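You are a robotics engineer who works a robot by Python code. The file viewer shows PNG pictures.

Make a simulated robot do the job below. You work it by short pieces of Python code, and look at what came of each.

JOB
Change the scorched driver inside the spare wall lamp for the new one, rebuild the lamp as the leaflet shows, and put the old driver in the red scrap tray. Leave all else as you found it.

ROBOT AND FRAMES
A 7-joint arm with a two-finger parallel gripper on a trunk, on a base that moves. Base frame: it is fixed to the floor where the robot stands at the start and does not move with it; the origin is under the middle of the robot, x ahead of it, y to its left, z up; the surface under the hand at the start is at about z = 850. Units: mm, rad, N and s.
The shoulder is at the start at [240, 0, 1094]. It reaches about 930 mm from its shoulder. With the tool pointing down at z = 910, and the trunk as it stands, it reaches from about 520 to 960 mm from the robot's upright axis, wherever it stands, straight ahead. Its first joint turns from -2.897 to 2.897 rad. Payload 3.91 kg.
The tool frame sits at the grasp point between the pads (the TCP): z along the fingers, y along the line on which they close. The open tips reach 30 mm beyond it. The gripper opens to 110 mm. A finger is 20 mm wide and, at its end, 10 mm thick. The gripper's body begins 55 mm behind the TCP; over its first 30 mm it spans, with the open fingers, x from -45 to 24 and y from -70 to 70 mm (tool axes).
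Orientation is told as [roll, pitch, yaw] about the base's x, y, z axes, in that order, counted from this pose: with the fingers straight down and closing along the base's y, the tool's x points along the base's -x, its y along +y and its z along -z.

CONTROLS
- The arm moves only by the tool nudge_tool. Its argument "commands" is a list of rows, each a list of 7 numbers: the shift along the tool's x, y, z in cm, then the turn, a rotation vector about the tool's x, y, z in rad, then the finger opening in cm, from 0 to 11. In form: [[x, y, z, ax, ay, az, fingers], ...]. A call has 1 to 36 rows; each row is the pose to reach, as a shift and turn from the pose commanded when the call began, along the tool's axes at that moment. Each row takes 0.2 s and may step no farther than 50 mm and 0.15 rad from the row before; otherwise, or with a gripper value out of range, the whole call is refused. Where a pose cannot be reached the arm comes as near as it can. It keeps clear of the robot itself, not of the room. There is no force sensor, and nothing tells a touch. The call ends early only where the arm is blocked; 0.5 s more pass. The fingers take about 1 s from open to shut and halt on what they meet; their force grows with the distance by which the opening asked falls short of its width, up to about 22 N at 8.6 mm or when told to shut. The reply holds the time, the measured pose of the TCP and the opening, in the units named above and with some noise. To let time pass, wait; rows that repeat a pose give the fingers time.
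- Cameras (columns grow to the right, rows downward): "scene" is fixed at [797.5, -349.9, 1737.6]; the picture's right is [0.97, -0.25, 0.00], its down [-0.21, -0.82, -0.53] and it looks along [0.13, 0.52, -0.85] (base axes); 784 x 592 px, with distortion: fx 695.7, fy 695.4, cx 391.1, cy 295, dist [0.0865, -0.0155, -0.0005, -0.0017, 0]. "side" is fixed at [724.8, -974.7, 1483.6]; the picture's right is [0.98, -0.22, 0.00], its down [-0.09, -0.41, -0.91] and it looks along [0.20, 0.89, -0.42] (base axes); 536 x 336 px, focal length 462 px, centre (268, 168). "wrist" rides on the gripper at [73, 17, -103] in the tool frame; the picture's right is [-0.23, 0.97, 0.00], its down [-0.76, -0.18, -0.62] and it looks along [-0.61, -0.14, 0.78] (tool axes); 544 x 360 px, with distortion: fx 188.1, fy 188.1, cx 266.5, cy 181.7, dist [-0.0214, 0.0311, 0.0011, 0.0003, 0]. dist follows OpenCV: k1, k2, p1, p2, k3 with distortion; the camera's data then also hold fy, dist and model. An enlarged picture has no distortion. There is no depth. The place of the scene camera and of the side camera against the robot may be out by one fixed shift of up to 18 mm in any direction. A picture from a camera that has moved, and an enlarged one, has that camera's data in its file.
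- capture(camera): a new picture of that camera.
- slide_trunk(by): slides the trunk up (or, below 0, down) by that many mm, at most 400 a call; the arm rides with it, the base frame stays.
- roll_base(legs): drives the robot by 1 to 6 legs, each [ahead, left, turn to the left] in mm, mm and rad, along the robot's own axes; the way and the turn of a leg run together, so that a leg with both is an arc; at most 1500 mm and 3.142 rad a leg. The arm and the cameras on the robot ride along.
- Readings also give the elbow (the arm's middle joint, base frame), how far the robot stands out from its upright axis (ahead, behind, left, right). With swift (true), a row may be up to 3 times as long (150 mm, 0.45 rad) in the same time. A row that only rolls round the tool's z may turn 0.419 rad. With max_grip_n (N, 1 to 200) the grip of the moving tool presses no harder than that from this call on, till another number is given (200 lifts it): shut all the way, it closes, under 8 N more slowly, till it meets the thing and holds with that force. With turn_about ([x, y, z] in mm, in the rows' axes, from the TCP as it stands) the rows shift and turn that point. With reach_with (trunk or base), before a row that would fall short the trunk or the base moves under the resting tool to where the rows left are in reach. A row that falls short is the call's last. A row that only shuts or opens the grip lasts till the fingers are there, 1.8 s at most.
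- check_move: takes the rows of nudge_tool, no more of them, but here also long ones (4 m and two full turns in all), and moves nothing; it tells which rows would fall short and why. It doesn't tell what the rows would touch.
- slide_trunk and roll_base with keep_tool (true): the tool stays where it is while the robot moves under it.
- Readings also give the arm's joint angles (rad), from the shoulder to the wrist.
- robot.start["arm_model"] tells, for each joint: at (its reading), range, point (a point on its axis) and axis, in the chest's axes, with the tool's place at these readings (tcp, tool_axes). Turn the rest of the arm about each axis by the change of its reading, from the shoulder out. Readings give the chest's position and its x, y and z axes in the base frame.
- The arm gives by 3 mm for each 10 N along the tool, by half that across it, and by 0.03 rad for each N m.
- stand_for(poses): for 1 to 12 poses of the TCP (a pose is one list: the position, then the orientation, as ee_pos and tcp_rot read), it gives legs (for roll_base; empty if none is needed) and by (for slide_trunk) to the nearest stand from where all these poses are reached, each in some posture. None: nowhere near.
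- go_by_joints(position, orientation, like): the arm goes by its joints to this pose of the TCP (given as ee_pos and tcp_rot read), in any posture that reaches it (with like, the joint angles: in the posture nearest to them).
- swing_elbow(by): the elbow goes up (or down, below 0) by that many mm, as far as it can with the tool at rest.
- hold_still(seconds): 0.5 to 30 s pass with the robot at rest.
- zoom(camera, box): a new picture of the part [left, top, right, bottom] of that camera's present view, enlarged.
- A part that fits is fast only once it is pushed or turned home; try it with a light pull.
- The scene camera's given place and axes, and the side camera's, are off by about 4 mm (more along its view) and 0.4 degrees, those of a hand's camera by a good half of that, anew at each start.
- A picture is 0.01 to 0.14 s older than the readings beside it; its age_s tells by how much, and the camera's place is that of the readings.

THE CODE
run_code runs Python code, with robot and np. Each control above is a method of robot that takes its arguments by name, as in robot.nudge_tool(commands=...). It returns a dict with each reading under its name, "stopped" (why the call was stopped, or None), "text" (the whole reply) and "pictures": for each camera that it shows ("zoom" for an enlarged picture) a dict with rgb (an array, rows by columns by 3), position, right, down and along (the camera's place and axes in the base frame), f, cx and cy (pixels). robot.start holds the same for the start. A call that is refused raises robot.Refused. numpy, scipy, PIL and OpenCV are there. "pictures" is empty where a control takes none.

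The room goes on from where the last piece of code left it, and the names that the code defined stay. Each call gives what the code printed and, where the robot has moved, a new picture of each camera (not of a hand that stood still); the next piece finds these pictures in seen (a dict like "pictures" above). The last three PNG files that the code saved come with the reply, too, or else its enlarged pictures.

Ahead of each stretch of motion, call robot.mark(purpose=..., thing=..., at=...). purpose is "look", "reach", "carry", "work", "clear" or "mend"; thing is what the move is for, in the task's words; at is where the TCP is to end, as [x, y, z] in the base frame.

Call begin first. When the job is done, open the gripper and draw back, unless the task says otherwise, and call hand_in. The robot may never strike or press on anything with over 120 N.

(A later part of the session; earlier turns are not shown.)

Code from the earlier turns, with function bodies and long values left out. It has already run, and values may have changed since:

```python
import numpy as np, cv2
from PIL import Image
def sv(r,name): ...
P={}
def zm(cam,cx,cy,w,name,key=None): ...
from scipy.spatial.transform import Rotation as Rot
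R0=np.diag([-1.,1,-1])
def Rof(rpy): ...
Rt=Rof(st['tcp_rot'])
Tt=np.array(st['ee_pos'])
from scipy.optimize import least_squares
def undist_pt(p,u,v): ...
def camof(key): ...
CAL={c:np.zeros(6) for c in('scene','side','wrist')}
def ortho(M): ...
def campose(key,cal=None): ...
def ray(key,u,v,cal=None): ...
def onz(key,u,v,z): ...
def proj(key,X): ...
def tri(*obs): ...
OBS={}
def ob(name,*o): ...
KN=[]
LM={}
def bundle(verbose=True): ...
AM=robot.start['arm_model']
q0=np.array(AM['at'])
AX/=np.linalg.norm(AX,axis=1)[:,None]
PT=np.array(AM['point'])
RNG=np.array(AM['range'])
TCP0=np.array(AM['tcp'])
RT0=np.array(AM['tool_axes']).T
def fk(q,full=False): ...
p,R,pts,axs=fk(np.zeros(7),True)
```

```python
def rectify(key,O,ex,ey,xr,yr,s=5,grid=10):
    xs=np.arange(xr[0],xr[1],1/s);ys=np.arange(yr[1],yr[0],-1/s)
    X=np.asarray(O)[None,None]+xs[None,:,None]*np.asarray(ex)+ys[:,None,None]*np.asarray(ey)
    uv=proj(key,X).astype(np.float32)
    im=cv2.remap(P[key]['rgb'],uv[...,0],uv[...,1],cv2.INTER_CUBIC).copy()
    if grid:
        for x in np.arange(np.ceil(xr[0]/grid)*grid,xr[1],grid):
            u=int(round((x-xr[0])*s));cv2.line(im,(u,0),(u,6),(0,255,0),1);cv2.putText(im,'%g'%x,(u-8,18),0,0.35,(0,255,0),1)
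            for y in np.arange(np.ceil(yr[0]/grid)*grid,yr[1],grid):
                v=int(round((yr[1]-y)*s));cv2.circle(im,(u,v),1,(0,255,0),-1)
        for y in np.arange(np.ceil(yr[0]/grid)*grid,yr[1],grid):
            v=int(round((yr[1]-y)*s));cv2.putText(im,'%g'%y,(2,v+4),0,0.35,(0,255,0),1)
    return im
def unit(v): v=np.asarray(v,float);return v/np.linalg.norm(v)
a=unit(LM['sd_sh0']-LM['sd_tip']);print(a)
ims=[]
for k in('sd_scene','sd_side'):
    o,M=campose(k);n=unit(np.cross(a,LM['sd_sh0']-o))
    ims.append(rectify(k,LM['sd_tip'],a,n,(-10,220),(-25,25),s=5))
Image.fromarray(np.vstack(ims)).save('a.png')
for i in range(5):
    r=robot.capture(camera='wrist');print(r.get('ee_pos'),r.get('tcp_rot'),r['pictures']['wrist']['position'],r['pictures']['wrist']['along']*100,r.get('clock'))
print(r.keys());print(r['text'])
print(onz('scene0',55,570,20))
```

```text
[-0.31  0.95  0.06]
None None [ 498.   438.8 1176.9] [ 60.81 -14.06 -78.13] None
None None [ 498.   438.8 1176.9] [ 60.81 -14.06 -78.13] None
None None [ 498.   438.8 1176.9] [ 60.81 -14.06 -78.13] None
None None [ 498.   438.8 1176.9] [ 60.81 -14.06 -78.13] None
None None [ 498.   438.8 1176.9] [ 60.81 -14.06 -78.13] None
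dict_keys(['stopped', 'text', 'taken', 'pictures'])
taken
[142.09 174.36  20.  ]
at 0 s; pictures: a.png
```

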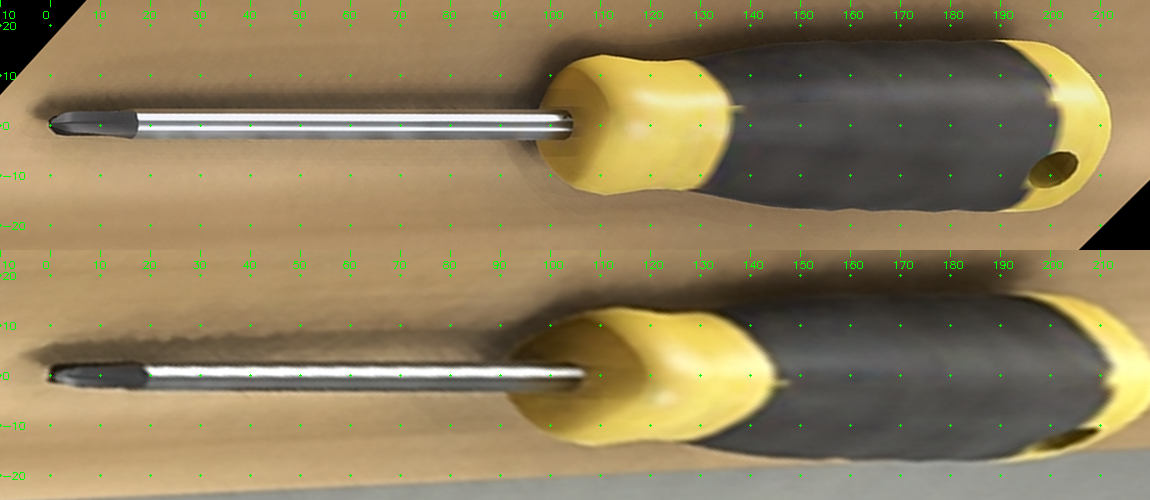

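```python
def Rz(a): return Rot.from_rotvec([0,0,a]).as_matrix()
def rv(v): return Rot.from_rotvec(v).as_matrix()
def rpy_of(R): return Rot.from_matrix(R@R0.T).as_euler('xyz')
def Rdown(yaw): return Rz(yaw)@R0
def _rot(ax,a):
    x,y,z=ax;K=np.array([[0,-z,y],[z,0,-x],[-y,x,0]]);return np.eye(3)+np.sin(a)*K+(1-np.cos(a))*K@K
def fk(q,full=False):
    R=np.eye(3);t=np.zeros(3);pts=[];axs=[]
    for i in range(7):
        pts.append(R@PT[i]+t);axs.append(R@AX[i])
        Ri=_rot(AX[i],q[i]-q0[i])
        t=t+R@(PT[i]-Ri@PT[i]);R=R@Ri
    if full: return R@TCP0+t,R@RT0,np.array(pts),np.array(axs)
    return R@TCP0+t,R@RT0
def ik(p,R,q,it=60,ns=0.0):
    q=q.copy();mid=RNG.mean(1);half=(RNG[:,1]-RNG[:,0])/2
    for k in range(it):
        pp,RR,pts,axs=fk(q,True)
        e=np.r_[(p-pp)/300,Rot.from_matrix(R@RR.T).as_rotvec()]
        J=np.vstack([np.cross(axs,pp-pts).T/300,axs.T])
        Ji=J.T@np.linalg.inv(J@J.T+1e-4*np.eye(6))
        dq=Ji@e
        if ns and k<it-6:
            m=np.minimum(q-RNG[:,0],RNG[:,1]-q);g=-np.sign(q-mid)*np.exp(-m/0.2)
            dq+=ns*(np.eye(7)-Ji@J)@g
        elif np.linalg.norm(e)<1e-4: break
        n=np.abs(dq).max()
        if n>0.3: dq*=0.3/n
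        q=np.clip(q+dq,RNG[:,0],RNG[:,1])
    pp,RR=fk(q)
    return q,np.linalg.norm(p-pp)+300*np.linalg.norm(Rot.from_matrix(R@RR.T).as_rotvec())
def margin(q): return np.minimum(q-RNG[:,0],RNG[:,1]-q).min()
def tochest(stand,p,R):
    x,y,h,z=stand;Rc=Rz(h);c=np.array([x,y,z])+Rc@[139,0,0]
    return Rc.T@(p-c),Rc.T@R
TH=np.radians(25)
hdir=unit([-a[0],-a[1],0])
zg=hdir*np.cos(TH)+np.array([0,0,-np.sin(TH)]);xg=hdir*np.sin(TH)+np.array([0,0,np.cos(TH)])
Rg=np.array([xg,np.cross(zg,xg),zg]).T
ft=LM['sd_tip']+a*152;ft[2]=858.5+12
pg=ft-30*zg
tipT=Rg.T@(LM['sd_tip']-pg);axT=Rg.T@(-a)
print(pg,rpy_of(Rg),tipT,axT)
def Rscrew(psi,axT=axT):
    # tool orientation with the shaft pointing straight down; psi=0: tool x toward base -x
    v=np.cross(axT,[0,0,1.]);s=np.linalg.norm(v);A=rv(v/s*np.arctan2(s,axT[2]))
    return Rdown(psi)@A
for stand in [(230,200,.32,1167),(200,150,.32,1167),(260,150,.32,1167),(230,250,.32,1167),(260,100,.32,1167),(230,200,.32,1095)]:
    print('stand',stand)
    q,e=ik(*tochest(stand,pg,Rg),q0,ns=.5);print(' grasp',q,round(e,1),round(margin(q),2),fk(q,True)[2][3])
    q=q0.copy()
    for psi in np.radians([0,45,90,135,180,0,-45,-90,-135,-180]):
        R=Rscrew(psi);p=LM['sN']-R@tipT
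        if psi==0:q=q0.copy()
        q,e=ik(*tochest(stand,p,R),q,ns=.5);print('  ',round(np.degrees(psi)),q,round(e,1),round(margin(q),2))
```

```text
[955.17 529.44 883.18] [0.   1.13 1.89] [ 57.48   0.   170.62] [0.37 0.   0.93]
stand (230, 200, 0.32, 1167)
 grasp [-1.04  1.09  1.39  1.12 -2.2  -1.5  -1.54] 0.0 0.51 [ 294.12  259.61 -160.55]
   0 [-0.15  1.81  1.36  1.97 -1.5  -1.65 -1.51] 0.0 0.35
   45 [ 0.02  1.94  1.51  1.78 -1.65 -1.79 -2.24] 0.0 0.22
   90 [ 0.15  2.04  1.71  1.52 -1.94 -1.83 -2.85] 0.0 0.12
   135 [ 0.33  2.16  2.32  1.39 -2.61 -1.58 -3.  ] 188.0 0.0
   180 [ 0.32  2.16  2.56  1.47 -2.86 -1.39 -3.  ] 390.5 0.0
   0 [-0.15  1.81  1.36  1.97 -1.5  -1.65 -1.51] 0.0 0.35
   -45 [-0.27  1.67  1.26  1.99 -1.56 -1.51 -0.64] 0.0 0.5
   -90 [-0.27  1.63  1.26  1.82 -1.83 -1.49  0.3 ] 0.0 0.52
   -135 [-0.16  1.73  1.37  1.57 -2.08 -1.63  1.19] 0.0 0.38
   -180 [ 0.02  1.87  1.57  1.37 -2.21 -1.8   2.02] 0.0 0.21
stand (200, 150, 0.32, 1167)
 grasp [-0.83  1.18  1.31  0.69 -2.24 -1.65 -1.37] 0.0 0.36 [ 352.86  223.64 -130.  ]
   0 [-0.27  1.78  1.35  1.96 -1.48 -1.63 -1.38] 0.0 0.38
   45 [-0.1   1.93  1.5   1.78 -1.61 -1.77 -2.13] 0.0 0.24
   90 [ 0.04  2.02  1.69  1.52 -1.88 -1.84 -2.75] 0.0 0.15
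   135 [ 0.21  2.16  2.23  1.34 -2.49 -1.63 -3.  ] 131.4 0.0
   180 [ 0.26  2.16  2.57  1.4  -2.86 -1.44 -3.  ] 351.4 0.0
   0 [-0.27  1.78  1.35  1.96 -1.48 -1.63 -1.38] 0.0 0.38
   -45 [-0.38  1.65  1.26  1.95 -1.59 -1.49 -0.49] 0.0 0.51
   -90 [-0.36  1.64  1.28  1.76 -1.86 -1.5   0.44] 0.0 0.5
   -135 [-0.23  1.75  1.41  1.5  -2.11 -1.66  1.32] 0.0 0.35
   -180 [-0.05  1.89  1.62  1.31 -2.21 -1.82  2.15] 0.0 0.18
stand (260, 150, 0.32, 1167)
 grasp [-1.08  1.14  1.42  1.02 -2.26 -1.59 -1.45] 0.0 0.42 [ 287.16  273.11 -145.74]
   0 [-0.31  1.81  1.31  2.14 -1.54 -1.65 -1.52] 0.0 0.35
   45 [-0.14  1.95  1.44  1.97 -1.68 -1.79 -2.28] 0.0 0.22
   90 [-0.03  2.06  1.62  1.74 -1.96 -1.82 -2.91] 0.0 0.1
   135 [ 0.09  2.16  2.12  1.62 -2.55 -1.52 -3.  ] 219.1 0.0
   180 [ 0.07  2.16  2.38  1.73 -2.86 -1.25 -3.  ] 420.5 0.0
   0 [-0.31  1.81  1.31  2.14 -1.54 -1.65 -1.52] 0.0 0.35
   -45 [-0.43  1.66  1.23  2.14 -1.61 -1.5  -0.63] 0.0 0.43
   -90 [-0.43  1.63  1.24  1.97 -1.87 -1.49  0.3 ] 0.0 0.52
   -135 [-0.32  1.72  1.34  1.74 -2.11 -1.63  1.17] 0.0 0.38
   -180 [-0.16  1.87  1.51  1.58 -2.21 -1.79  1.98] 0.0 0.22
stand (230, 250, 0.32, 1167)
 grasp [-1.08  1.04  1.42  1.31 -2.15 -1.41 -1.64] 0.0 0.6 [ 278.78  259.68 -177.37]
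   0 [-0.    1.82  1.39  1.87 -1.48 -1.66 -1.55] 0.0 0.35
   45 [ 0.17  1.95  1.56  1.66 -1.66 -1.79 -2.26] 0.0 0.21
   90 [ 0.3   2.04  1.78  1.38 -1.97 -1.83 -2.85] 0.0 0.12
   135 [ 0.52  2.16  2.47  1.24 -2.69 -1.61 -3.  ] 169.1 0.0
   180 [ 0.47  2.16  2.57  1.32 -2.86 -1.46 -3.  ] 374.5 0.0
   0 [-0.    1.82  1.39  1.87 -1.48 -1.66 -1.55] 0.0 0.35
   -45 [-0.13  1.68  1.28  1.91 -1.53 -1.52 -0.69] 0.0 0.49
   -90 [-0.14  1.63  1.27  1.76 -1.78 -1.49  0.24] 0.0 0.52
   -135 [-0.03  1.72  1.38  1.49 -2.06 -1.62  1.14] 0.0 0.39
   -180 [ 0.15  1.87  1.6   1.26 -2.2  -1.8   1.99] 0.0 0.21
stand (260, 100, 0.32, 1167)
 grasp [-0.96  1.21  1.41  0.71 -2.31 -1.72 -1.31] 0.0 0.29 [ 322.96  256.96 -122.95]
   0 [-0.46  1.79  1.27  2.2  -1.55 -1.63 -1.44] 0.0 0.36
   45 [-0.29  1.94  1.4   2.05 -1.67 -1.78 -2.22] 0.0 0.23
   90 [-0.18  2.04  1.57  1.83 -1.93 -1.82 -2.87] 0.0 0.12
   135 [-0.09  2.16  2.    1.69 -2.46 -1.54 -3.  ] 191.8 0.0
   180 [-0.08  2.16  2.31  1.79 -2.86 -1.24 -3.  ] 406.8 0.0
   0 [-0.46  1.79  1.27  2.2  -1.55 -1.63 -1.44] 0.0 0.36
   -45 [-0.58  1.65  1.21  2.18 -1.66 -1.49 -0.53] 0.0 0.39
   -90 [-0.56  1.63  1.24  2.   -1.92 -1.5   0.4 ] 0.0 0.51
   -135 [-0.44  1.73  1.35  1.78 -2.14 -1.64  1.26] 0.0 0.36
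   -180 [-0.28  1.88  1.5   1.64 -2.22 -1.8   2.04] 0.0 0.21
stand (230, 200, 0.32, 1095)
 grasp [-1.06  1.16  1.33  1.23 -2.23 -1.52 -1.68] 0.0 0.49 [ 292.27  274.7  -135.75]
   0 [-0.13  1.9   1.25  1.87 -1.6  -1.73 -1.45] 0.0 0.27
   45 [ 0.02  2.03  1.42  1.68 -1.73 -1.87 -2.16] 0.0 0.13
   90 [ 0.16  2.12  1.64  1.42 -1.99 -1.94 -2.79] 0.0 0.05
   135 [ 0.28  2.16  2.18  1.29 -2.59 -1.74 -3.  ] 209.5 0.0
   180 [ 0.22  2.16  2.4   1.43 -2.86 -1.49 -3.  ] 428.5 0.0
   0 [-0.13  1.9   1.25  1.87 -1.6  -1.73 -1.45] 0.0 0.27
   -45 [-0.24  1.76  1.15  1.89 -1.68 -1.59 -0.61] 0.0 0.4
   -90 [-0.24  1.73  1.16  1.73 -1.92 -1.58  0.3 ] 0.0 0.42
   -135 [-0.12  1.82  1.3   1.47 -2.17 -1.73  1.18] 0.0 0.28
   -180 [ 0.05  1.97  1.53  1.26 -2.29 -1.91  2.03] 0.0 0.1
at 0 s; pictures: none, as the robot has not moved
```

```python
BY=np.radians(18.3)
for stand in [(230,200,.32,1167),(250,180,.32,1167),(240,160,.32,1167)]:
    print('stand',stand)
    for nm,p,R in [('lamp-90',[912,75,915],Rdown(-np.pi/2)),('lamp+90',[912,75,915],Rdown(np.pi/2)),('lamphi-90',[912,75,1030],Rdown(-np.pi/2)),
      ('drv',[765,322,900],Rdown(BY-np.pi/2)),('drvhi',[765,322,980],Rdown(BY-np.pi/2)),('rackfar',[668,615,905],Rdown(BY)),('rackfar2',[668,615,905],Rdown(BY-np.pi)),('racknear',[733,420,905],Rdown(BY)),('racknear2',[733,420,905],Rdown(BY-np.pi)),
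      ('rail',[765,613,895],Rdown(BY-np.pi/2)),('cover',[890,480,895],Rdown(BY-np.pi/2)),('tray',[1180,325,890],Rdown(BY-np.pi/2)),('traylean',[1170,320,890],rv(np.array([.316,-.949,0])*.25)@Rdown(BY-np.pi/2))]:
        q,e=ik(*tochest(stand,np.array(p,float),R),np.array([-.3,1.5,1.2,1.8,-1.6,-1.5,0.]),ns=.5);print('  ',nm,q,round(e,1),round(margin(q),2))
    for psi in np.radians([0,-90,-180]):
        R=Rscrew(psi);p=LM['holeN']-R@tipT
        q,e=ik(*tochest(stand,p,R),np.array([-.3,1.5,1.2,1.8,-1.6,-1.5,0.]),ns=.5);print('   block',round(np.degrees(psi)),q,round(e,1),round(margin(q),2))
print('bag',onz('scene0',100,140,0),onz('scene0',160,110,0))
```

```text
stand (230, 200, 0.32, 1167)
   lamp-90 [-0.17  1.57  1.69  1.81 -1.54 -1.45  0.24] 0.0 0.55
   lamp+90 [-0.18  1.47  1.61  1.81 -1.46 -1.56 -2.89] 0.0 0.11
   lamphi-90 [-0.18  1.73  1.52  1.8  -1.73 -1.58  0.26] 0.0 0.42
   drv [-1.04  1.57  1.78  2.43 -1.41 -1.44  0.17] 0.0 0.14
   drvhi [-1.06  1.67  1.54  2.44 -1.65 -1.52  0.18] 0.0 0.12
   rackfar [-1.77  1.57  1.73  2.15 -1.48 -1.44 -0.39] 0.0 0.41
   rackfar2 [-1.76  1.6   1.75  2.15 -1.5  -1.4   2.75] 0.0 0.25
   racknear [-1.37  1.57  1.77  2.43 -1.43 -1.44 -1.07] 0.0 0.14
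   racknear2 [-1.37  1.58  1.77  2.43 -1.43 -1.44  2.07] 0.0 0.14
   rail [-1.48  1.55  1.73  1.95 -1.49 -1.43  1.1 ] 0.0 0.57
   cover [-1.06  1.54  1.72  1.87 -1.5  -1.43  0.75] 0.0 0.57
   tray [ 0.12  1.46  1.48  0.26 -1.45 -1.49  1.19] 5.4 0.23
   traylean [-0.21  1.42  1.53  0.97 -1.24 -1.34  0.79] 0.0 0.67
   block 0 [-1.08  1.65  1.32  2.45 -1.48 -1.49 -1.07] 0.0 0.12
   block -90 [-1.08  1.6   1.36  2.12 -1.98 -1.48  0.82] 0.0 0.44
   block -180 [-0.76  1.85  1.56  1.9  -2.11 -1.75  2.31] 0.0 0.25
stand (250, 180, 0.32, 1167)
   lamp-90 [-0.24  1.57  1.7   1.91 -1.53 -1.45  0.22] 0.0 0.55
   lamp+90 [-0.25  1.44  1.6   1.91 -1.44 -1.59 -2.91] 0.0 0.09
   lamphi-90 [-0.25  1.73  1.5   1.9  -1.74 -1.58  0.23] 0.0 0.42
   drv [-1.14  1.57  1.79  2.48 -1.4  -1.44  0.22] 0.0 0.09
   drvhi [-1.16  1.67  1.54  2.49 -1.65 -1.52  0.24] 0.0 0.07
   rackfar [-1.82  1.57  1.73  2.13 -1.48 -1.44 -0.31] 0.0 0.44
   rackfar2 [-1.81  1.61  1.75  2.13 -1.51 -1.39  2.83] 0.0 0.18
   racknear [-1.47  1.58  1.77  2.45 -1.42 -1.44 -0.99] 0.0 0.11
   racknear2 [-1.47  1.58  1.77  2.45 -1.42 -1.44  2.15] 0.0 0.11
   rail [-1.54  1.55  1.73  1.94 -1.49 -1.43  1.16] 0.0 0.57
   cover [-1.13  1.54  1.73  1.9  -1.49 -1.43  0.79] 0.0 0.57
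   tray [-0.07  1.47  1.58  0.58 -1.52 -1.48  1.06] 0.0 0.53
   traylean [-0.31  1.42  1.55  1.09 -1.24 -1.34  0.76] 0.0 0.66
   block 0 [-1.18  1.64  1.3   2.49 -1.51 -1.48 -1.01] 0.0 0.07
   block -90 [-1.16  1.6   1.36  2.16 -2.   -1.49  0.87] 0.0 0.4
   block -180 [-0.84  1.85  1.54  1.96 -2.11 -1.75  2.33] 0.0 0.25
stand (240, 160, 0.32, 1167)
   lamp-90 [-0.28  1.57  1.7   1.9  -1.53 -1.45  0.27] 0.0 0.55
   lamp+90 [-0.29  1.49  1.63  1.9  -1.47 -1.54 -2.87] 0.0 0.13
   lamphi-90 [-0.29  1.73  1.51  1.89 -1.74 -1.58  0.28] 0.0 0.42
   drv [-1.17  1.57  1.78  2.43 -1.41 -1.44  0.3 ] 0.0 0.13
   drvhi [-1.19  1.67  1.54  2.45 -1.65 -1.52  0.32] 0.0 0.12
   rackfar [-1.79  1.56  1.72  2.05 -1.5  -1.44 -0.27] 0.0 0.51
   rackfar2 [-1.78  1.61  1.75  2.05 -1.52 -1.39  2.87] 0.0 0.13
   racknear [-1.48  1.57  1.76  2.39 -1.43 -1.44 -0.92] 0.0 0.17
   racknear2 [-1.48  1.58  1.76  2.39 -1.44 -1.44  2.22] 0.0 0.17
   rail [-1.51  1.54  1.72  1.86 -1.5  -1.43  1.21] 0.0 0.57
   cover [-1.12  1.54  1.72  1.84 -1.5  -1.43  0.85] 0.0 0.57
   tray [ 0.04  1.46  1.51  0.31 -1.48 -1.48  1.22] 0.0 0.27
   traylean [-0.3   1.41  1.53  1.02 -1.25 -1.34  0.83] 0.0 0.67
   block 0 [-1.21  1.63  1.31  2.45 -1.5  -1.47 -0.94] 0.0 0.12
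   block -90 [-1.17  1.61  1.37  2.1  -2.01 -1.5   0.93] 0.0 0.46
   block -180 [-0.86  1.86  1.56  1.92 -2.1  -1.77  2.4 ] 0.0 0.24
bag [ 272.04 1548.42    0.  ] [ 474.85 1647.12    0.  ]
at 0 s; pictures: none, as the robot has not moved
```

```python
from scipy.interpolate import PchipInterpolator
LOG=[]
S={'p':None,'R':None,'g':110.,'r':robot.start}
def meas(r=None):
    r=r or S['r'];return np.array(r['ee_pos'],float),Rof(r['tcp_rot'])
def took(r,show=True):
    S['r']=r;p,R=meas(r)
    LOG.append((r['clock'],None if S['p'] is None else S['p'].copy(),None if S['R'] is None else S['R'].copy(),p,R,r['grip_width'],np.array(r['joint angles']),np.array(r['chest position']),np.array(r['chest axes'])))
    if show:
        s='t %.1f p %s rot %s g %.1f q %s'%(r['clock'],p,r['tcp_rot'],r['grip_width'],np.array(r['joint angles']))
        if S['p'] is not None: s+=' err %s %s'%(p-S['p'],1000*Rot.from_matrix(R@S['R'].T).as_rotvec())
        print(s,'chestz',r['chest position'][2],'STOPPED '+str(r['stopped']) if r['stopped'] else '')
def resync():
    S['p'],S['R']=meas()
h=0.32;d=Rz(-h/2)@np.array([220,190,0])/np.sinc(h/2/np.pi)
robot.mark(purpose='reach',thing='screwdriver',at=[955,529,883])
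r=robot.roll_base(legs=[[float(d[0]),float(d[1]),h]]);took(r);print(r['text'])
r=robot.slide_trunk(by=65);took(r);print(r['text'])
resync()
```

```text
t 2.3 p [ 635.1  759.6 1073.2] rot [-0.003, -0.001, 0.311] g 110.0 q [-1.64  1.64  1.16  1.53 -1.63 -1.98  0.09] chestz 1094.7 
clock: 2.3
ee_pos: [635.1, 759.6, 1073.2]
tcp_rot: [-0.003, -0.001, 0.311]
grip_width: 110.0
joint angles: [-1.644, 1.641, 1.161, 1.532, -1.63, -1.983, 0.086]
elbow: [344.0, 601.9, 1132.9]
trunk travel left (down, up): [-609.0, 73.0]
robot x, y, heading: [217.6, 183.7, 0.311]
stands out: [616.0, 340.0, 493.0, 340.0]
chest position: [353.5, 226.4, 1094.7]
chest axes: [[0.952, 0.306, -0.0002], [-0.306, 0.952, -0.0001], [0.0002, 0.0002, 1.0]]
t 3.7 p [ 634.7  760.1 1140.4] rot [-0.003, -0.001, 0.311] g 110.0 q [-1.64  1.64  1.16  1.53 -1.63 -1.98  0.09] chestz 1158.0 
clock: 3.7
ee_pos: [634.7, 760.1, 1140.4]
tcp_rot: [-0.003, -0.001, 0.311]
grip_width: 110.0
joint angles: [-1.644, 1.642, 1.161, 1.531, -1.632, -1.983, 0.086]
elbow: [345.6, 601.8, 1195.3]
trunk travel left (down, up): [-674.0, 8.0]
robot x, y, heading: [218.0, 184.1, 0.311]
stands out: [616.0, 340.0, 493.0, 340.0]
chest position: [352.8, 226.8, 1158.0]
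chest axes: [[0.952, 0.3061, -0.0001], [-0.3061, 0.952, -0.0001], [0.0001, 0.0001, 1.0]]
at 4 s; pictures: scene, wrist, side
```

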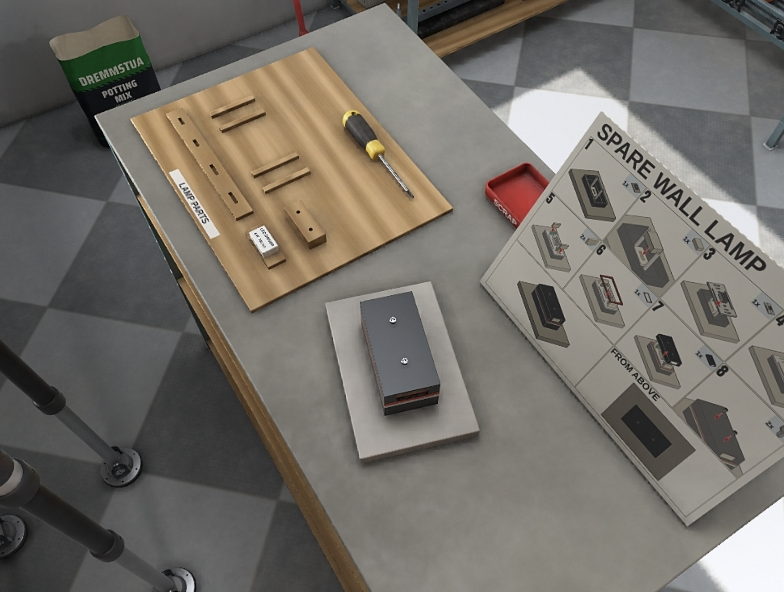

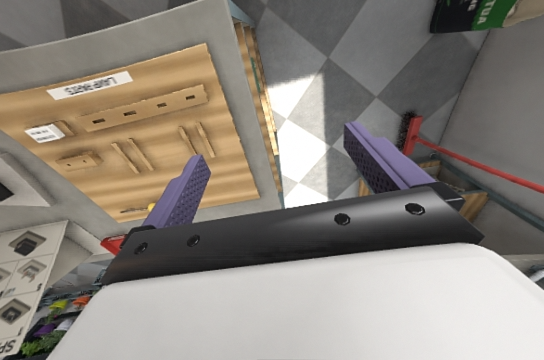

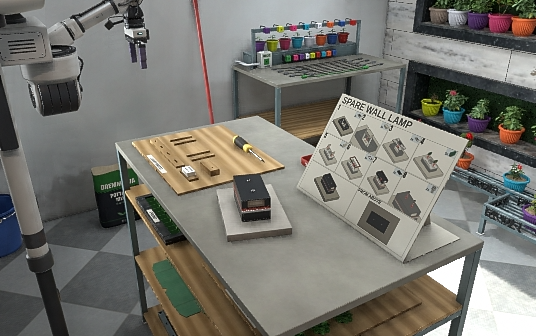

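```python
np.set_printoptions(precision=2,suppress=True,linewidth=170)
for p,r in[(robot.start['pictures']['wrist'],robot.start),(seen['wrist'],S['r'])]:
    T,R=meas(r);print(R.T@(p['position']-T),[np.round(R.T@p[k],4).tolist() for k in('right','down','along')],p['position'].tolist())
P['wrist1']=seen['wrist']
zm('wrist',90,130,160,'a.png','w1a_wrist')
zm('wrist',170,120,120,'b.png','w1b_wrist')
zm('side',137,45,89,'c.png','g1_side');
```

```text
[  72.7    15.3  -103.42] [[-0.2267, 0.974, -0.0022], [-0.7608, -0.1784, -0.6239], [-0.6081, -0.1398, 0.7814]] [498.0, 438.8, 1176.9]
[  72.36   17.74 -100.83] [[-0.2249, 0.9743, -0.0017], [-0.7616, -0.1769, -0.6235], [-0.6078, -0.139, 0.7818]] [560.2, 755.1, 1241.1]
at 4 s; pictures: a.png, b.png, c.png
```

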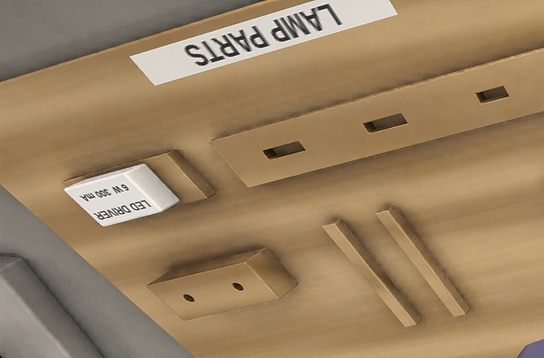

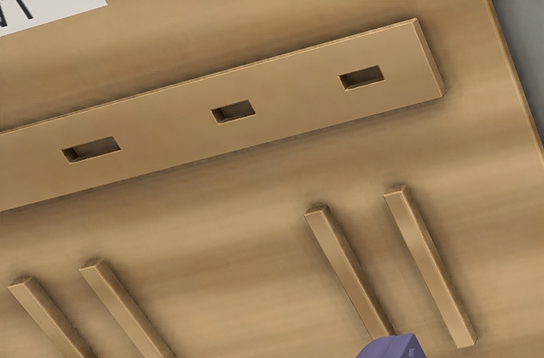

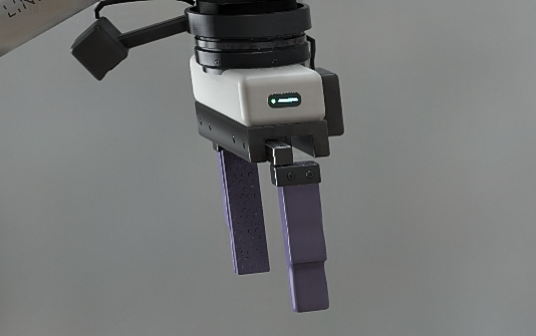

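```python
ob('holeF',('w1a_wrist',237.5,286.5));ob('holeN',('w1a_wrist',189,298))
ob('rkNL',('w1a_wrist',209,141));ob('rkNR',('w1a_wrist',248,187))
ob('rkFL',('w1b_wrist',416,18));ob('rkFR',('w1b_wrist',443,96))
ob('blkNL',('w1a_wrist',147,286));ob('blkNR',('w1a_wrist',183,321))
ob('r1L',('w1b_wrist',384,194));ob('r1R',('w1b_wrist',456,348));ob('r2L',('w1b_wrist',305,213))
T,R=meas()
for pt,ub in [([10,-65,30],(296,313)),([-10,-65,30],(329,309)),([10,55,30],(237,275)),([-10,55,30],(269,272))]:
    KN.append(('g1_side',*ub,T+R@pt,1.5))
bundle()
for n in ['holeF','holeN','rkNL','rkFL','FL','NL','NR','botNL','sF','sN','sd_tip','sd_sh0']: print(n,*tri(*OBS[n]))

def slerp(Ra,Rb,t): return Ra@rv(Rot.from_matrix(Ra.T@Rb).as_rotvec()*t)
def ang(Ra,Rb): return np.linalg.norm(Rot.from_matrix(Ra.T@Rb).as_rotvec())
def W(p,R=None,g=None,v=44,w=0.135,b=0): return dict(p=np.array(p,float),R=R,g=g,v=v,w=w,b=b)
def lerp(A,B,t): return (A[0]+(B[0]-A[0])*t,slerp(A[1],B[1],t))
def plan(way,acc=16.):
    pts=[(S['p'],S['R'])];g=S['g'];seg=[]
    for w in way:
        pts.append((w['p'],pts[-1][1] if w['R'] is None else w['R']));g=g if w['g'] is None else w['g'];seg.append((w['v'],w['w'],g))
    L=[max(np.linalg.norm(pts[i+1][0]-pts[i][0]),300*ang(pts[i][1],pts[i+1][1]),1e-6) for i in range(len(way))]
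    D=[pts[0]];SG=[0];t0=0.
    for i,w in enumerate(way):
        b=w['b'] if i<len(way)-1 else 0
        bi,bo=(b if isinstance(b,tuple) else (b,b))
        t1=max(t0,1-bi/L[i]);n=max(1,int((t1-t0)*L[i]/1.0))
        for t in np.linspace(t0,t1,n+1)[1:]: D.append(lerp(pts[i],pts[i+1],t));SG.append(i)
        t0=0.
        if bi>0:
            t0=min(bo/L[i+1],0.5);A=lerp(pts[i],pts[i+1],t1);C=lerp(pts[i+1],pts[i+2],t0);n=max(2,int(((1-t1)*L[i]+t0*L[i+1])/1.0))
            for t in np.linspace(0,1,n+1)[1:]: D.append(lerp(lerp(A,pts[i+1],t),lerp(pts[i+1],C,t),t));SG.append(i if t<.3 else i+1)
    return timeit(D,[seg[i] for i in SG],acc)
def timeit(D,sg,acc=16.):
    dp=np.array([np.linalg.norm(D[i+1][0]-D[i][0]) for i in range(len(D)-1)]);da=np.array([ang(D[i][1],D[i+1][1]) for i in range(len(D)-1)])
    ds=np.maximum(np.maximum(dp,300*da),1e-9)
    vm=np.array([ds[i]/max(dp[i]/sg[i+1][0],da[i]/sg[i+1][1],1e-12) for i in range(len(ds))])
    v=np.minimum(np.r_[vm,0],np.r_[0,vm])
    for i in range(len(ds)): v[i+1]=min(v[i+1],np.sqrt(v[i]**2+2*acc*ds[i]))
    for i in range(len(ds))[::-1]: v[i]=min(v[i],np.sqrt(v[i+1]**2+2*acc*ds[i]))
    T=np.r_[0,np.cumsum(ds/np.maximum((v[1:]+v[:-1])/2,np.minimum(np.sqrt(acc*ds)/2,vm)))]
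    n=max(1,int(np.ceil(T[-1]-1e-6)));out=[]
    for t in np.linspace(0,T[-1],n+1)[1:]:
        k=min(max(np.searchsorted(T,t)-1,0),len(ds)-1);p,R=lerp(D[k],D[k+1],min(1,(t-T[k])/(T[k+1]-T[k])));out.append((p,R,sg[k+1][2]))
    return out
def torows(poses):
    return [[float(x) for x in np.r_[S['R'].T@(p-S['p'])/10,Rot.from_matrix(S['R'].T@R).as_rotvec(),g/10]] for p,R,g in poses]
def check(poses):
    if len(poses)>36: poses=[poses[int(round(i))] for i in np.linspace(0,len(poses)-1,36)]
    r=robot.check_move(commands=torows(poses));print(len(poses),r['text']);return r
def run(poses,**kw):
    k=int(np.ceil(len(poses)/36));n=int(np.ceil(len(poses)/k))
    for i in range(0,len(poses),n):
        ch=poses[i:i+n];r=robot.nudge_tool(commands=torows(ch),**kw)
        S['p'],S['R'],S['g']=ch[-1][0].copy(),ch[-1][1].copy(),ch[-1][2]
        took(r)
        if r['stopped'] or 'short' in r['text']:
            print(r['text']);resync();raise RuntimeError('stopped')
    return r
def go(*way,**kw): return run(plan(list(way)),**kw)
def grip(g,**kw): return run([(S['p'],S['R'],g)],**kw)
MOUNT=np.array([72.7,16.7,-102.6])
pw=seen['wrist'];S['p']=pw['position']-S['R']@MOUNT;print(S['p'])
a=unit(LM['sd_sh0']-LM['sd_tip']);hdir=unit([-a[0],-a[1],0])
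zg=hdir*np.cos(TH)+np.array([0,0,-np.sin(TH)]);xg=hdir*np.sin(TH)+np.array([0,0,np.cos(TH)]);Rg=np.array([xg,np.cross(zg,xg),zg]).T
ft=LM['sd_tip']+a*152;ft[2]=858.5+12;pg=ft-30*zg
pre=pg-45*hdir+[0,0,55]
pl=plan([W(pre,Rg,g=60)]);print(pre);check(pl);
```

```text
scene [-0.76  1.32  4.28] [ 2.23 -2.08 -3.15]
side [-2.72  6.78 -1.6 ] [-1.02  2.05 -0.28]
wrist [-0.35  0.88  0.28] [-0.44 -0.71  1.2 ]
shift [-1.79 -0.43 -5.02] cost 13.250400876820887
holeF [827.06 362.23 877.4 ] [0.12, 0.04, 0.14]
holeN [839.65 324.1  877.26] [0.04, 0.17, 0.16]
rkNL [730.42 384.4  864.74] [0.36, 0.46, 0.26]
rkFL [645.69 643.98 864.2 ] [0.68, 0.92, 0.58]
FL [878.4  144.25 930.21] [0.05, 0.05]
NL [876.5    1.46 929.54] [0.06, 0.06]
NR [949.75   0.51 929.61] [0.01, 0.01]
botNL [876.91   1.15 868.47] [0.06, 0.06]
sF [914.39 103.55 934.64] [0.25, 0.25]
sN [913.55  41.53 934.11] [0.06, 0.06]
sd_tip [1013.55  357.99  863.1 ] [0.2, 0.2]
sd_sh0 [981.46 456.32 869.19] [0.14, 0.14]
[ 634.71  761.19 1138.62]
[944.34 571.   938.18]
17 every row is in reach
at 4 s; pictures: scene, wrist, side
```

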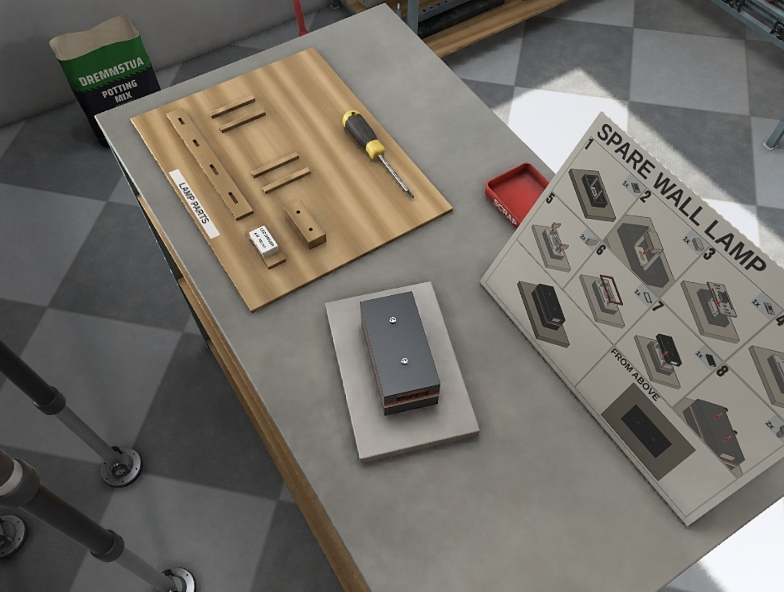

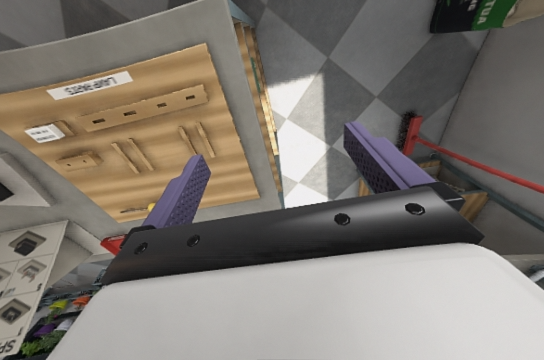

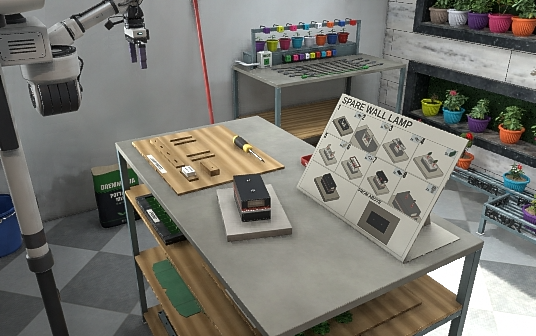

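```python
robot.mark(purpose='reach',thing='screwdriver',at=pg.tolist())
r=run(pl);print(r['text'])
def campose_tool():
    p=robot.capture(camera='wrist')['pictures']['wrist']
    M=ortho(np.array([p['right'],p['down'],p['along']]).T);R=M@MROT.T
    return p['position']-R@MOUNT,R
pw=seen['wrist'];MROT=ortho(np.array([[-0.2258,0.9742,-0.002],[-0.7612,-0.1777,-0.6237],[-0.608,-0.1394,0.7816]]).T)
T,R=campose_tool();print(T,T-S['p'],1000*Rot.from_matrix(R@S['R'].T).as_rotvec())
```

```text
t 7.6 p [943.  572.3 937.8] rot [-0.005, 1.13, 1.88] g 60.2 q [-1.02  1.32  1.53  0.96 -2.47 -1.57 -1.45] err [-1.34  1.3  -0.38] [ 4.9  -0.65  0.07] chestz 1159.0 
clock: 7.6
ee_pos: [943.0, 572.3, 937.8]
tcp_rot: [-0.005, 1.13, 1.88]
grip_width: 60.2
joint angles: [-1.023, 1.325, 1.534, 0.962, -2.473, -1.567, -1.449]
elbow: [566.9, 586.7, 1067.9]
joints allow a turn about the tool's z of: [4.538, -1.745]
trunk travel left (down, up): [-674.0, 8.0]
robot x, y, heading: [218.0, 184.0, 0.311]
stands out: [863.0, 340.0, 383.0, 340.0]
chest position: [351.3, 225.7, 1159.0]
chest axes: [[0.952, 0.3062, 0.0], [-0.3062, 0.952, 0.0], [0.0, 0.0, 1.0]]
[944.98 571.77 936.16] [ 0.64  0.77 -2.02] [ 5.28 -2.55  1.95]
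at 8 s; pictures: scene, wrist, side
```

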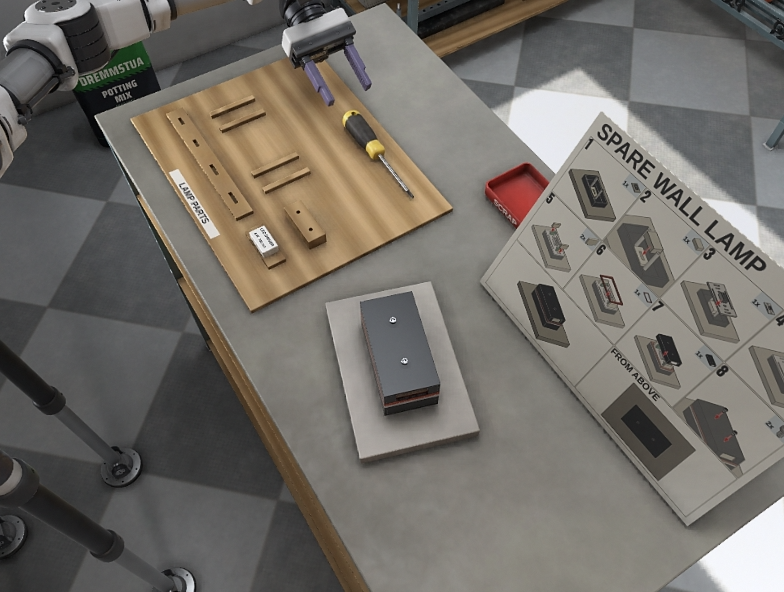

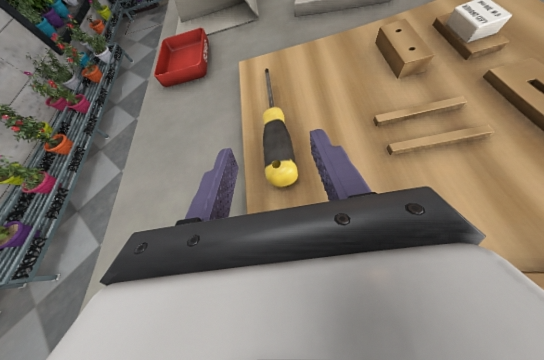

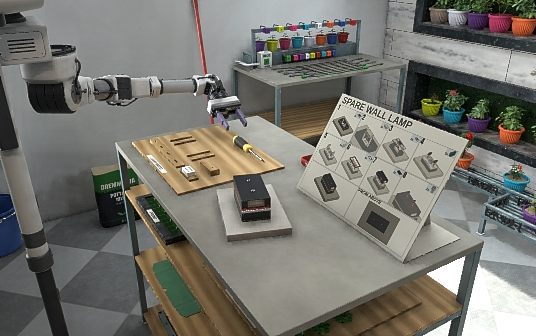

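```python
P['wrist2']=seen['wrist'];POSE={'2':(T,R)}
zm('wrist',275,125,200,'a.png','w2a_wrist')
zm('wrist',440,60,190,'b.png','w2b_wrist')
zm('scene',345,100,130,'c.png','g2_scene');
for n in ['sd_tip','sd_sh0','sd_hole']:print(n,proj('w2a_wrist',LM[n]))
for n in ['holeF','holeN','blkNL','blkNR','drvNL','drvNR','drvFL','drvFR','r3R','r4R','r4L']:print(n,proj('w2b_wrist',LM[n]))
for pt in [[10,30,30],[-10,30,30],[10,40,30],[-10,40,30],[10,-30,30],[-10,-30,30],[10,-40,30],[-10,-40,30]]: print(pt,proj('g2_scene',T+R@pt),proj('w2a_wrist',T+R@pt))
```

```text
Traceback (most recent call last):
  File "code20", line 4, in <module>
    zm('wrist',440,60,190,'b.png','w2b_wrist')
    ~~^^^^^^^^^^^^^^^^^^^^^^^^^^^^^^^^^^^^^^^^
  File "code6", line 6, in zm
    r=robot.zoom(camera=cam,box=[cx-w/2,cy-h/2,cx+w/2,cy+h/2])
Refused: -2.867647058823529 is not a number from 0 to 360
at 8 s; pictures: a.png
```

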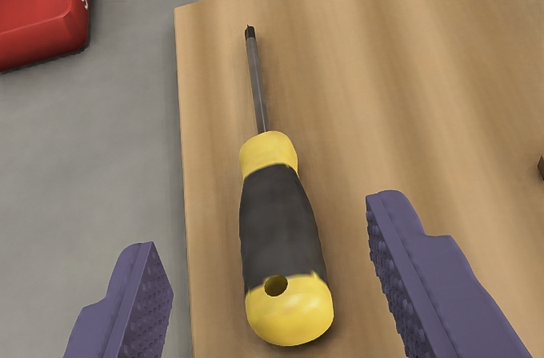

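```python
SZ={'scene':(784,592),'side':(536,336),'wrist':(544,360)}
def zm(cam,cx,cy,w,name=None,key=None):
    Wd,Ht=SZ[cam];h=w*Ht/Wd
    cx=min(max(cx,w/2),Wd-w/2);cy=min(max(cy,h/2),Ht-h/2)
    r=robot.zoom(camera=cam,box=[float(max(0,cx-w/2)),float(max(0,cy-h/2)),float(min(Wd,cx+w/2)),float(min(Ht,cy+h/2))])
    p=r['pictures']['zoom']
    if name: Image.fromarray(p['rgb']).save(name)
    if key: P[key]=p
    return p
def up(key,name,s=2,pts=None):
    im=cv2.resize(P[key]['rgb'],None,fx=s,fy=s,interpolation=cv2.INTER_CUBIC)
    if pts is not None:
        for X in pts:
            u,v=(proj(key,X)+.5)*s-.5
            if abs(u)<5000 and abs(v)<5000: cv2.drawMarker(im,(int(round(u)),int(round(v))),(0,255,0),cv2.MARKER_CROSS,9,1)
    if name: Image.fromarray(im).save(name)
    return im
zm('wrist',440,60,190,'b.png','w2b_wrist')
zm('scene',345,100,130,'c.png','g2_scene');
for n in ['sd_tip','sd_sh0','sd_hole']:print(n,proj('w2a_wrist',LM[n]))
for n in ['holeF','holeN','blkNL','blkNR','drvNL','drvNR','drvFL','drvFR','r3R','r4R','r4L']:print(n,proj('w2b_wrist',LM[n]))
for pt in [[10,30,30],[-10,30,30],[10,40,30],[-10,40,30],[10,-30,30],[-10,-30,30],[10,-40,30],[-10,-40,30]]: print(pt,proj('g2_scene',T+R@pt),proj('w2a_wrist',T+R@pt))
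```

```text
sd_tip [239.74  27.4 ]
sd_sh0 [256.24 150.44]
sd_hole [262.1  290.65]
holeF [205.47 134.76]
holeN [166.98  84.96]
blkNL [182.75  54.18]
blkNR [116.86  71.18]
drvNL [371.01  20.29]
drvNR [305.43  37.61]
drvFL [438.42  70.35]
drvFR [366.24  89.59]
r3R [141.19 410.91]
r4R [103.51 325.94]
r4L [337.91 271.67]
[10, 30, 30] [333.41 295.15] [347.88 193.78]
[-10, 30, 30] [322.68 327.21] [355.12 255.69]
[10, 40, 30] [301.51 308.96] [384.57 185.82]
[-10, 40, 30] [291.28 340.86] [388.9  248.95]
[10, -30, 30] [521.57 213.73] [142.34 238.39]
[-10, -30, 30] [507.96 246.64] [164.8  293.66]
[10, -40, 30] [552.4  200.39] [110.33 245.33]
[-10, -40, 30] [538.32 233.44] [135.01 299.6 ]
at 8 s; pictures: b.png, c.png
```

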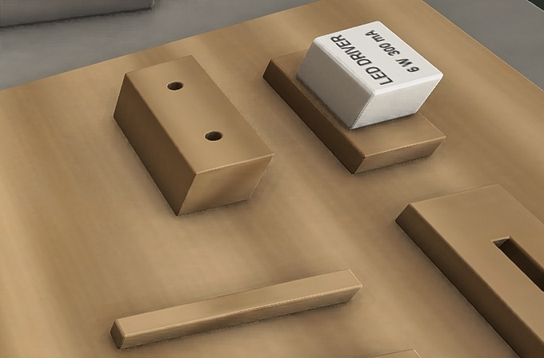

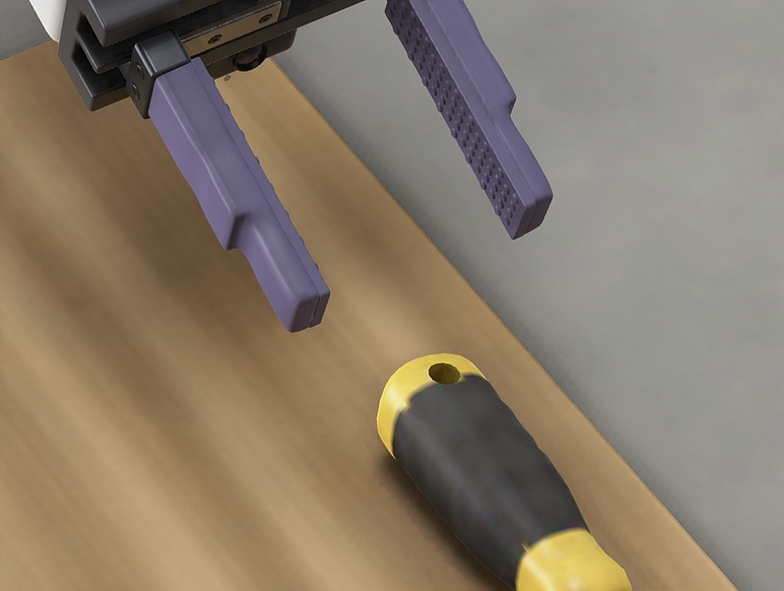

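```python
MS=[]  # (wrist cam pose, ee reading)
def wpose(p): return np.array(p['position'],float),ortho(np.array([p['right'],p['down'],p['along']]).T)
MS.append((wpose(P['wrist0']),meas(robot.start)));MS.append((wpose(P['wrist1']),(LOG[1][3],LOG[1][4])));MS.append((wpose(P['wrist2']),meas()))
def fitmount():
    global MOUNT,MROT
    m=np.array([R.T@(c-T) for (c,M),(T,R) in MS]);n=len(m)
    MOUNT=(m.sum(0)/1.0**2+np.array([73,17,-103])/0.3**2)/(n/1.0**2+1/0.3**2)
    MROT=ortho(sum(R.T@M for (c,M),(T,R) in MS));return m.mean(0),m.std(0),n
print(fitmount())
def toolof(key):
    c,M=wpose(P[key]);R=M@MROT.T;return c-R@MOUNT,R
TO=[]
for pt,ua,ub in [([10,-65,30],(468,566),(265,314)),([-10,-65,30],(561,549),(310,311)),([-10,56,30],(546,170),(326,237))]:
    TO.append(('g0_scene',*ua,'wrist0',pt,1.));TO.append(('g0_side',*ub,'wrist0',pt,1.))
for pt,ub in [([10,-65,30],(296,313)),([-10,-65,30],(329,309)),([10,56,30],(237,275)),([-10,56,30],(269,272))]: TO.append(('g1_side',*ub,'wrist1',pt,1.))
for pt,ua in [([9.5,31,29.5],(330,292)),([-9.5,31,29.5],(321,323)),([9.5,-31,29.5],(527,209)),([-9.5,-31,29.5],(514,239)),([9.5,-39.5,29.5],(552,196)),([-9.5,39.5,29.5],(291,332))]: TO.append(('g2_scene',*ua,'wrist2',pt,.8))
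for pt,ua in [([9.5,31,29.5],(366,196)),([9.5,-31,29.5],(153,241))]: TO.append(('w2a_wrist',*ua,'wrist2',pt,.5))
def mkKN():
    KN.clear()
    for k,u,v,pk,pt,s in TO:
        T,R=toolof(pk);KN.append((k,u,v,T+R@np.array(pt,float),s))
ob('holeF',('w2b_wrist',213.5,136));ob('holeN',('w2b_wrist',174.5,86));ob('blkNL',('w2b_wrist',191,54));ob('blkNR',('w2b_wrist',125,73))
ob('drvNL',('w2b_wrist',380,20));ob('drvNR',('w2b_wrist',313,38));ob('drvFL',('w2b_wrist',445,74));ob('drvFR',('w2b_wrist',373,92))
ob('sd_tip',('w2a_wrist',249,25));ob('sd_hole',('w2a_wrist',275.5,285));ob('r4R',('w2b_wrist',114,320));ob('r4L',('w2b_wrist',350,269))
from scipy.sparse import lil_matrix
def bundle(verbose=True):
    mkKN()
    names=[n for n in OBS if len(OBS[n])>=2]
    X0=np.array([tri(*OBS[n])[0] for n in names]);cs=('scene','side','wrist')
    rows=[(k,undist_pt(P[k],u,v),i,None,0.3 if camof(k)=='wrist' else 0.1) for i,n in enumerate(names) for k,u,v in OBS[n]]+[(k,undist_pt(P[k],u,v),-1,X,s) for k,u,v,X,s in KN]
    Z={c:np.zeros(6) for c in cs}
    O=np.array([campose(r[0],Z)[0] for r in rows]);MM=np.array([campose(r[0],Z)[1] for r in rows]);ci=np.array([cs.index(camof(r[0])) for r in rows])
    NN=np.array([r[1] for r in rows]);li=np.array([r[2] for r in rows]);XK=np.array([r[3] if r[3] is not None else np.zeros(3) for r in rows]);sg=np.array([r[4] for r in rows]);F=np.array([P[r[0]]['f'] for r in rows])
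    M0=[campose(c+'0',Z)[1] for c in cs]
    def res(x):
        cal=x[:18].reshape(3,6);sh=x[18:21];X=x[21:].reshape(-1,3)
        XX=np.where(li[:,None]>=0,X[li],XK)
        c=np.einsum('nji,nj->ni',MM,XX-O)-cal[ci,:3]
        c=np.einsum('nji,nj->ni',Rot.from_rotvec(cal[:,3:]).as_matrix()[ci],c)
        e=(c[:,:2]-NN*c[:,2:])/np.hypot(c[:,2]/F,sg)[:,None]
        pr=[(cal[i,:3]-M0[i].T@sh)/[2.5,2.5,4] for i in(0,1)]+[cal[0,3:]/.005,cal[1,3:]/.005,cal[2,:3]/2.5,cal[2,3:]/.004,sh/10]
        return np.r_[np.concatenate(pr),e.ravel()]
    x0=np.concatenate([CAL[c] for c in cs]+[np.zeros(3),X0.ravel()])
    s=least_squares(res,x0,loss='soft_l1',x_scale=np.array([1,1,1,.002,.002,.002]*3+[1]*(len(x0)-18)),max_nfev=60)
    for i,c in enumerate(cs): CAL[c]=s.x[6*i:6*i+6]
    for n,Xn in zip(names,s.x[21:].reshape(-1,3)): LM[n]=Xn
    if verbose:
        for c in cs: print(c,CAL[c][:3],CAL[c][3:]*1000)
        print('shift',s.x[18:21],'cost',round(s.cost,1),len(rows))
        e=res(s.x)[21:].reshape(-1,2)
        for r,ee in zip(rows,e):
            if np.abs(ee).max()>2.2: print('  outlier',r[0],names[r[2]] if r[2]>=0 else r[3],ee)
bundle()
for n in ['holeF','holeN','rkNL','rkFL','FL','NL','NR','botNL','sF','sN','sd_tip','sd_sh0','sd_hole','blkNLb','dhNLb','r4R','r4L']: print(n,*tri(*OBS[n]))
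a=unit(LM['sd_sh0']-LM['sd_tip']);print(a)
ims=[]
for k in('sd_scene','sd_side','w2a_wrist'):
    o,M=campose(k);n=unit(np.cross(a,LM['sd_sh0']-o))
    ims.append(rectify(k,LM['sd_tip'],a,n,(-10,220),(-25,25),s=5))
Image.fromarray(np.vstack(ims)).save('a.png')
```

```text
(array([  72.23,   16.11, -101.7 ]), array([0.44, 1.15, 1.21]), 3)
scene [-1.41 -1.73  5.67] [-0.98 -2.21 -2.87]
side [-3.58  4.74  0.97] [-2.57  2.02  0.33]
wrist [-4.54  1.14  0.52] [1.78 2.55 0.94]
shift [-1.79  2.68 -4.4 ] cost 19.3 115
holeF [826.46 361.55 877.47] [0.18, 0.08, 0.3, 0.31]
holeN [839.05 323.54 877.38] [0.09, 0.16, 0.2, 0.17]
rkNL [730.07 383.23 865.29] [0.35, 0.39, 0.17]
rkFL [645.59 641.19 864.81] [0.61, 0.9, 0.66]
FL [877.68 144.32 930.46] [0.05, 0.05]
NL [875.78   1.89 929.97] [0.07, 0.07]
NR [948.9    0.93 929.98] [0.03, 0.03]
botNL [876.11   1.34 869.12] [0.08, 0.08]
sF [913.61 103.74 934.89] [0.24, 0.24]
sN [912.78  41.88 934.44] [0.04, 0.04]
sd_tip [1012.03  356.27  863.75] [0.27, 0.44, 0.47]
sd_sh0 [980.39 454.81 869.39] [0.12, 0.12]
sd_hole [956.16 539.33 889.41] [0.12, 0.34, 0.23]
blkNLb [831.14 299.78 858.42] [0.27, 0.27]
dhNLb [764.32 277.53 858.57] [0.16, 0.16]
r4R [862.14 452.57 864.34] [0.32, 0.25, 0.22]
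r4L [782.25 426.88 864.78] [0.62, 0.47, 0.16]
[-0.31  0.95  0.05]
at 8 s; pictures: a.png
```

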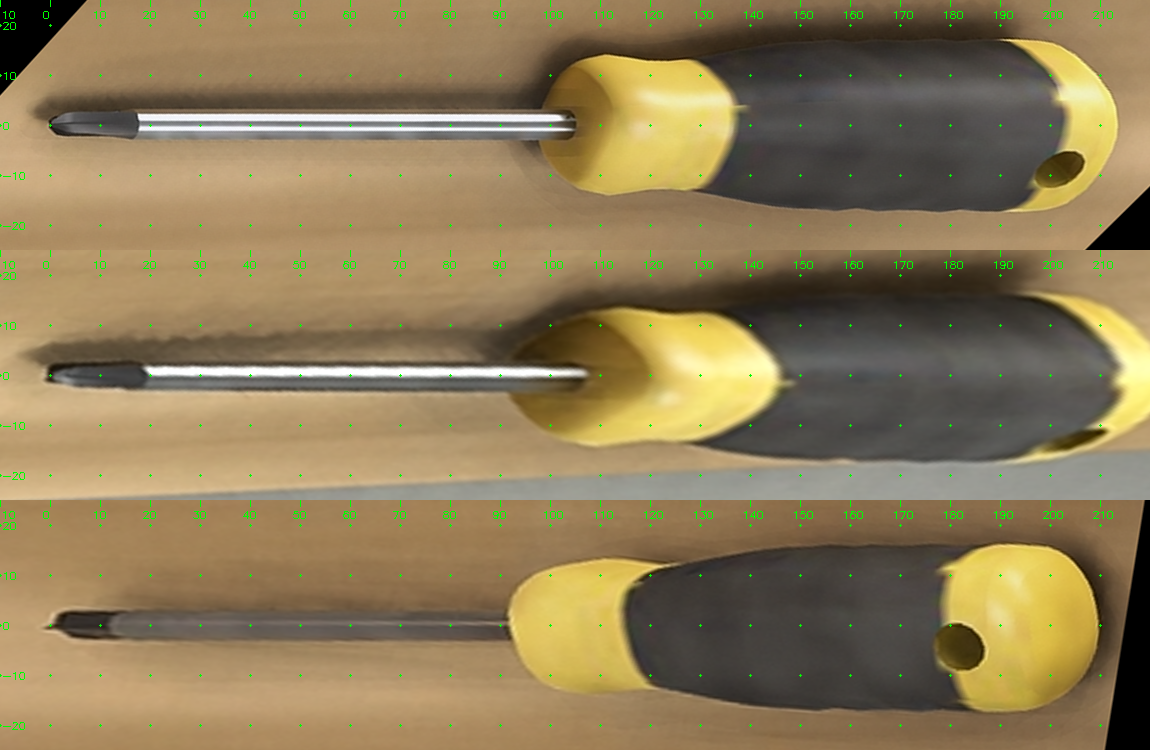

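```python
def now(key=None,show=True):
    p=robot.capture(camera='wrist')['pictures']['wrist'];k=key or 'tmp_wrist';P[k]=p
    if not MS or not np.allclose(MS[-1][1][0],meas()[0]): MS.append((wpose(p),meas()));fitmount()
    T,R=toolof(k);S['T']=T;S['Rt']=R
    if show: print('now',T,'err',T-S['p'],1000*Rot.from_matrix(R@S['R'].T).as_rotvec())
    return T,R
T,R=now()
a=unit(LM['sd_sh0']-LM['sd_tip']);hdir=unit([-a[0],-a[1],0])
zg=hdir*np.cos(TH)+np.array([0,0,-np.sin(TH)]);xg=hdir*np.sin(TH)+np.array([0,0,np.cos(TH)]);Rg=np.array([xg,np.cross(zg,xg),zg]).T
ft=LM['sd_tip']+a*155;ft[2]=870.8;pg=ft-30*zg
SD0=dict(tip=LM['sd_tip'].copy(),a=a.copy())
e=T-S['p']
robot.mark(purpose='reach',thing='screwdriver',at=pg.tolist())
go(W(pg-e+[0,0,18],Rg,v=30,b=14),W(pg-e,v=12))
T1,R1=now('wrist3')
zm('side',235,135,89,'a.png');zm('wrist',275,150,200,'b.png','w3a_wrist');zm('scene',360,125,130,'c.png');
```

```text
now [945.   571.72 935.96] err [ 0.66  0.72 -2.22] [ 5.17 -1.9   1.31]
t 9.3 p [955.8 528.2 884.5] rot [-0.007, 1.128, 1.877] g 60.2 q [-1.01  1.23  1.55  1.03 -2.4  -1.46 -1.44] err [ 0.08 -0.77 -1.19] [ 7.06 -0.87  1.37] chestz 1159.0 
now [955.12 527.31 883.79] err [-0.59 -1.66 -1.9 ] [ 6.08 -2.53  1.84]
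at 9 s; pictures: scene, wrist, side, a.png, b.png, c.png
```

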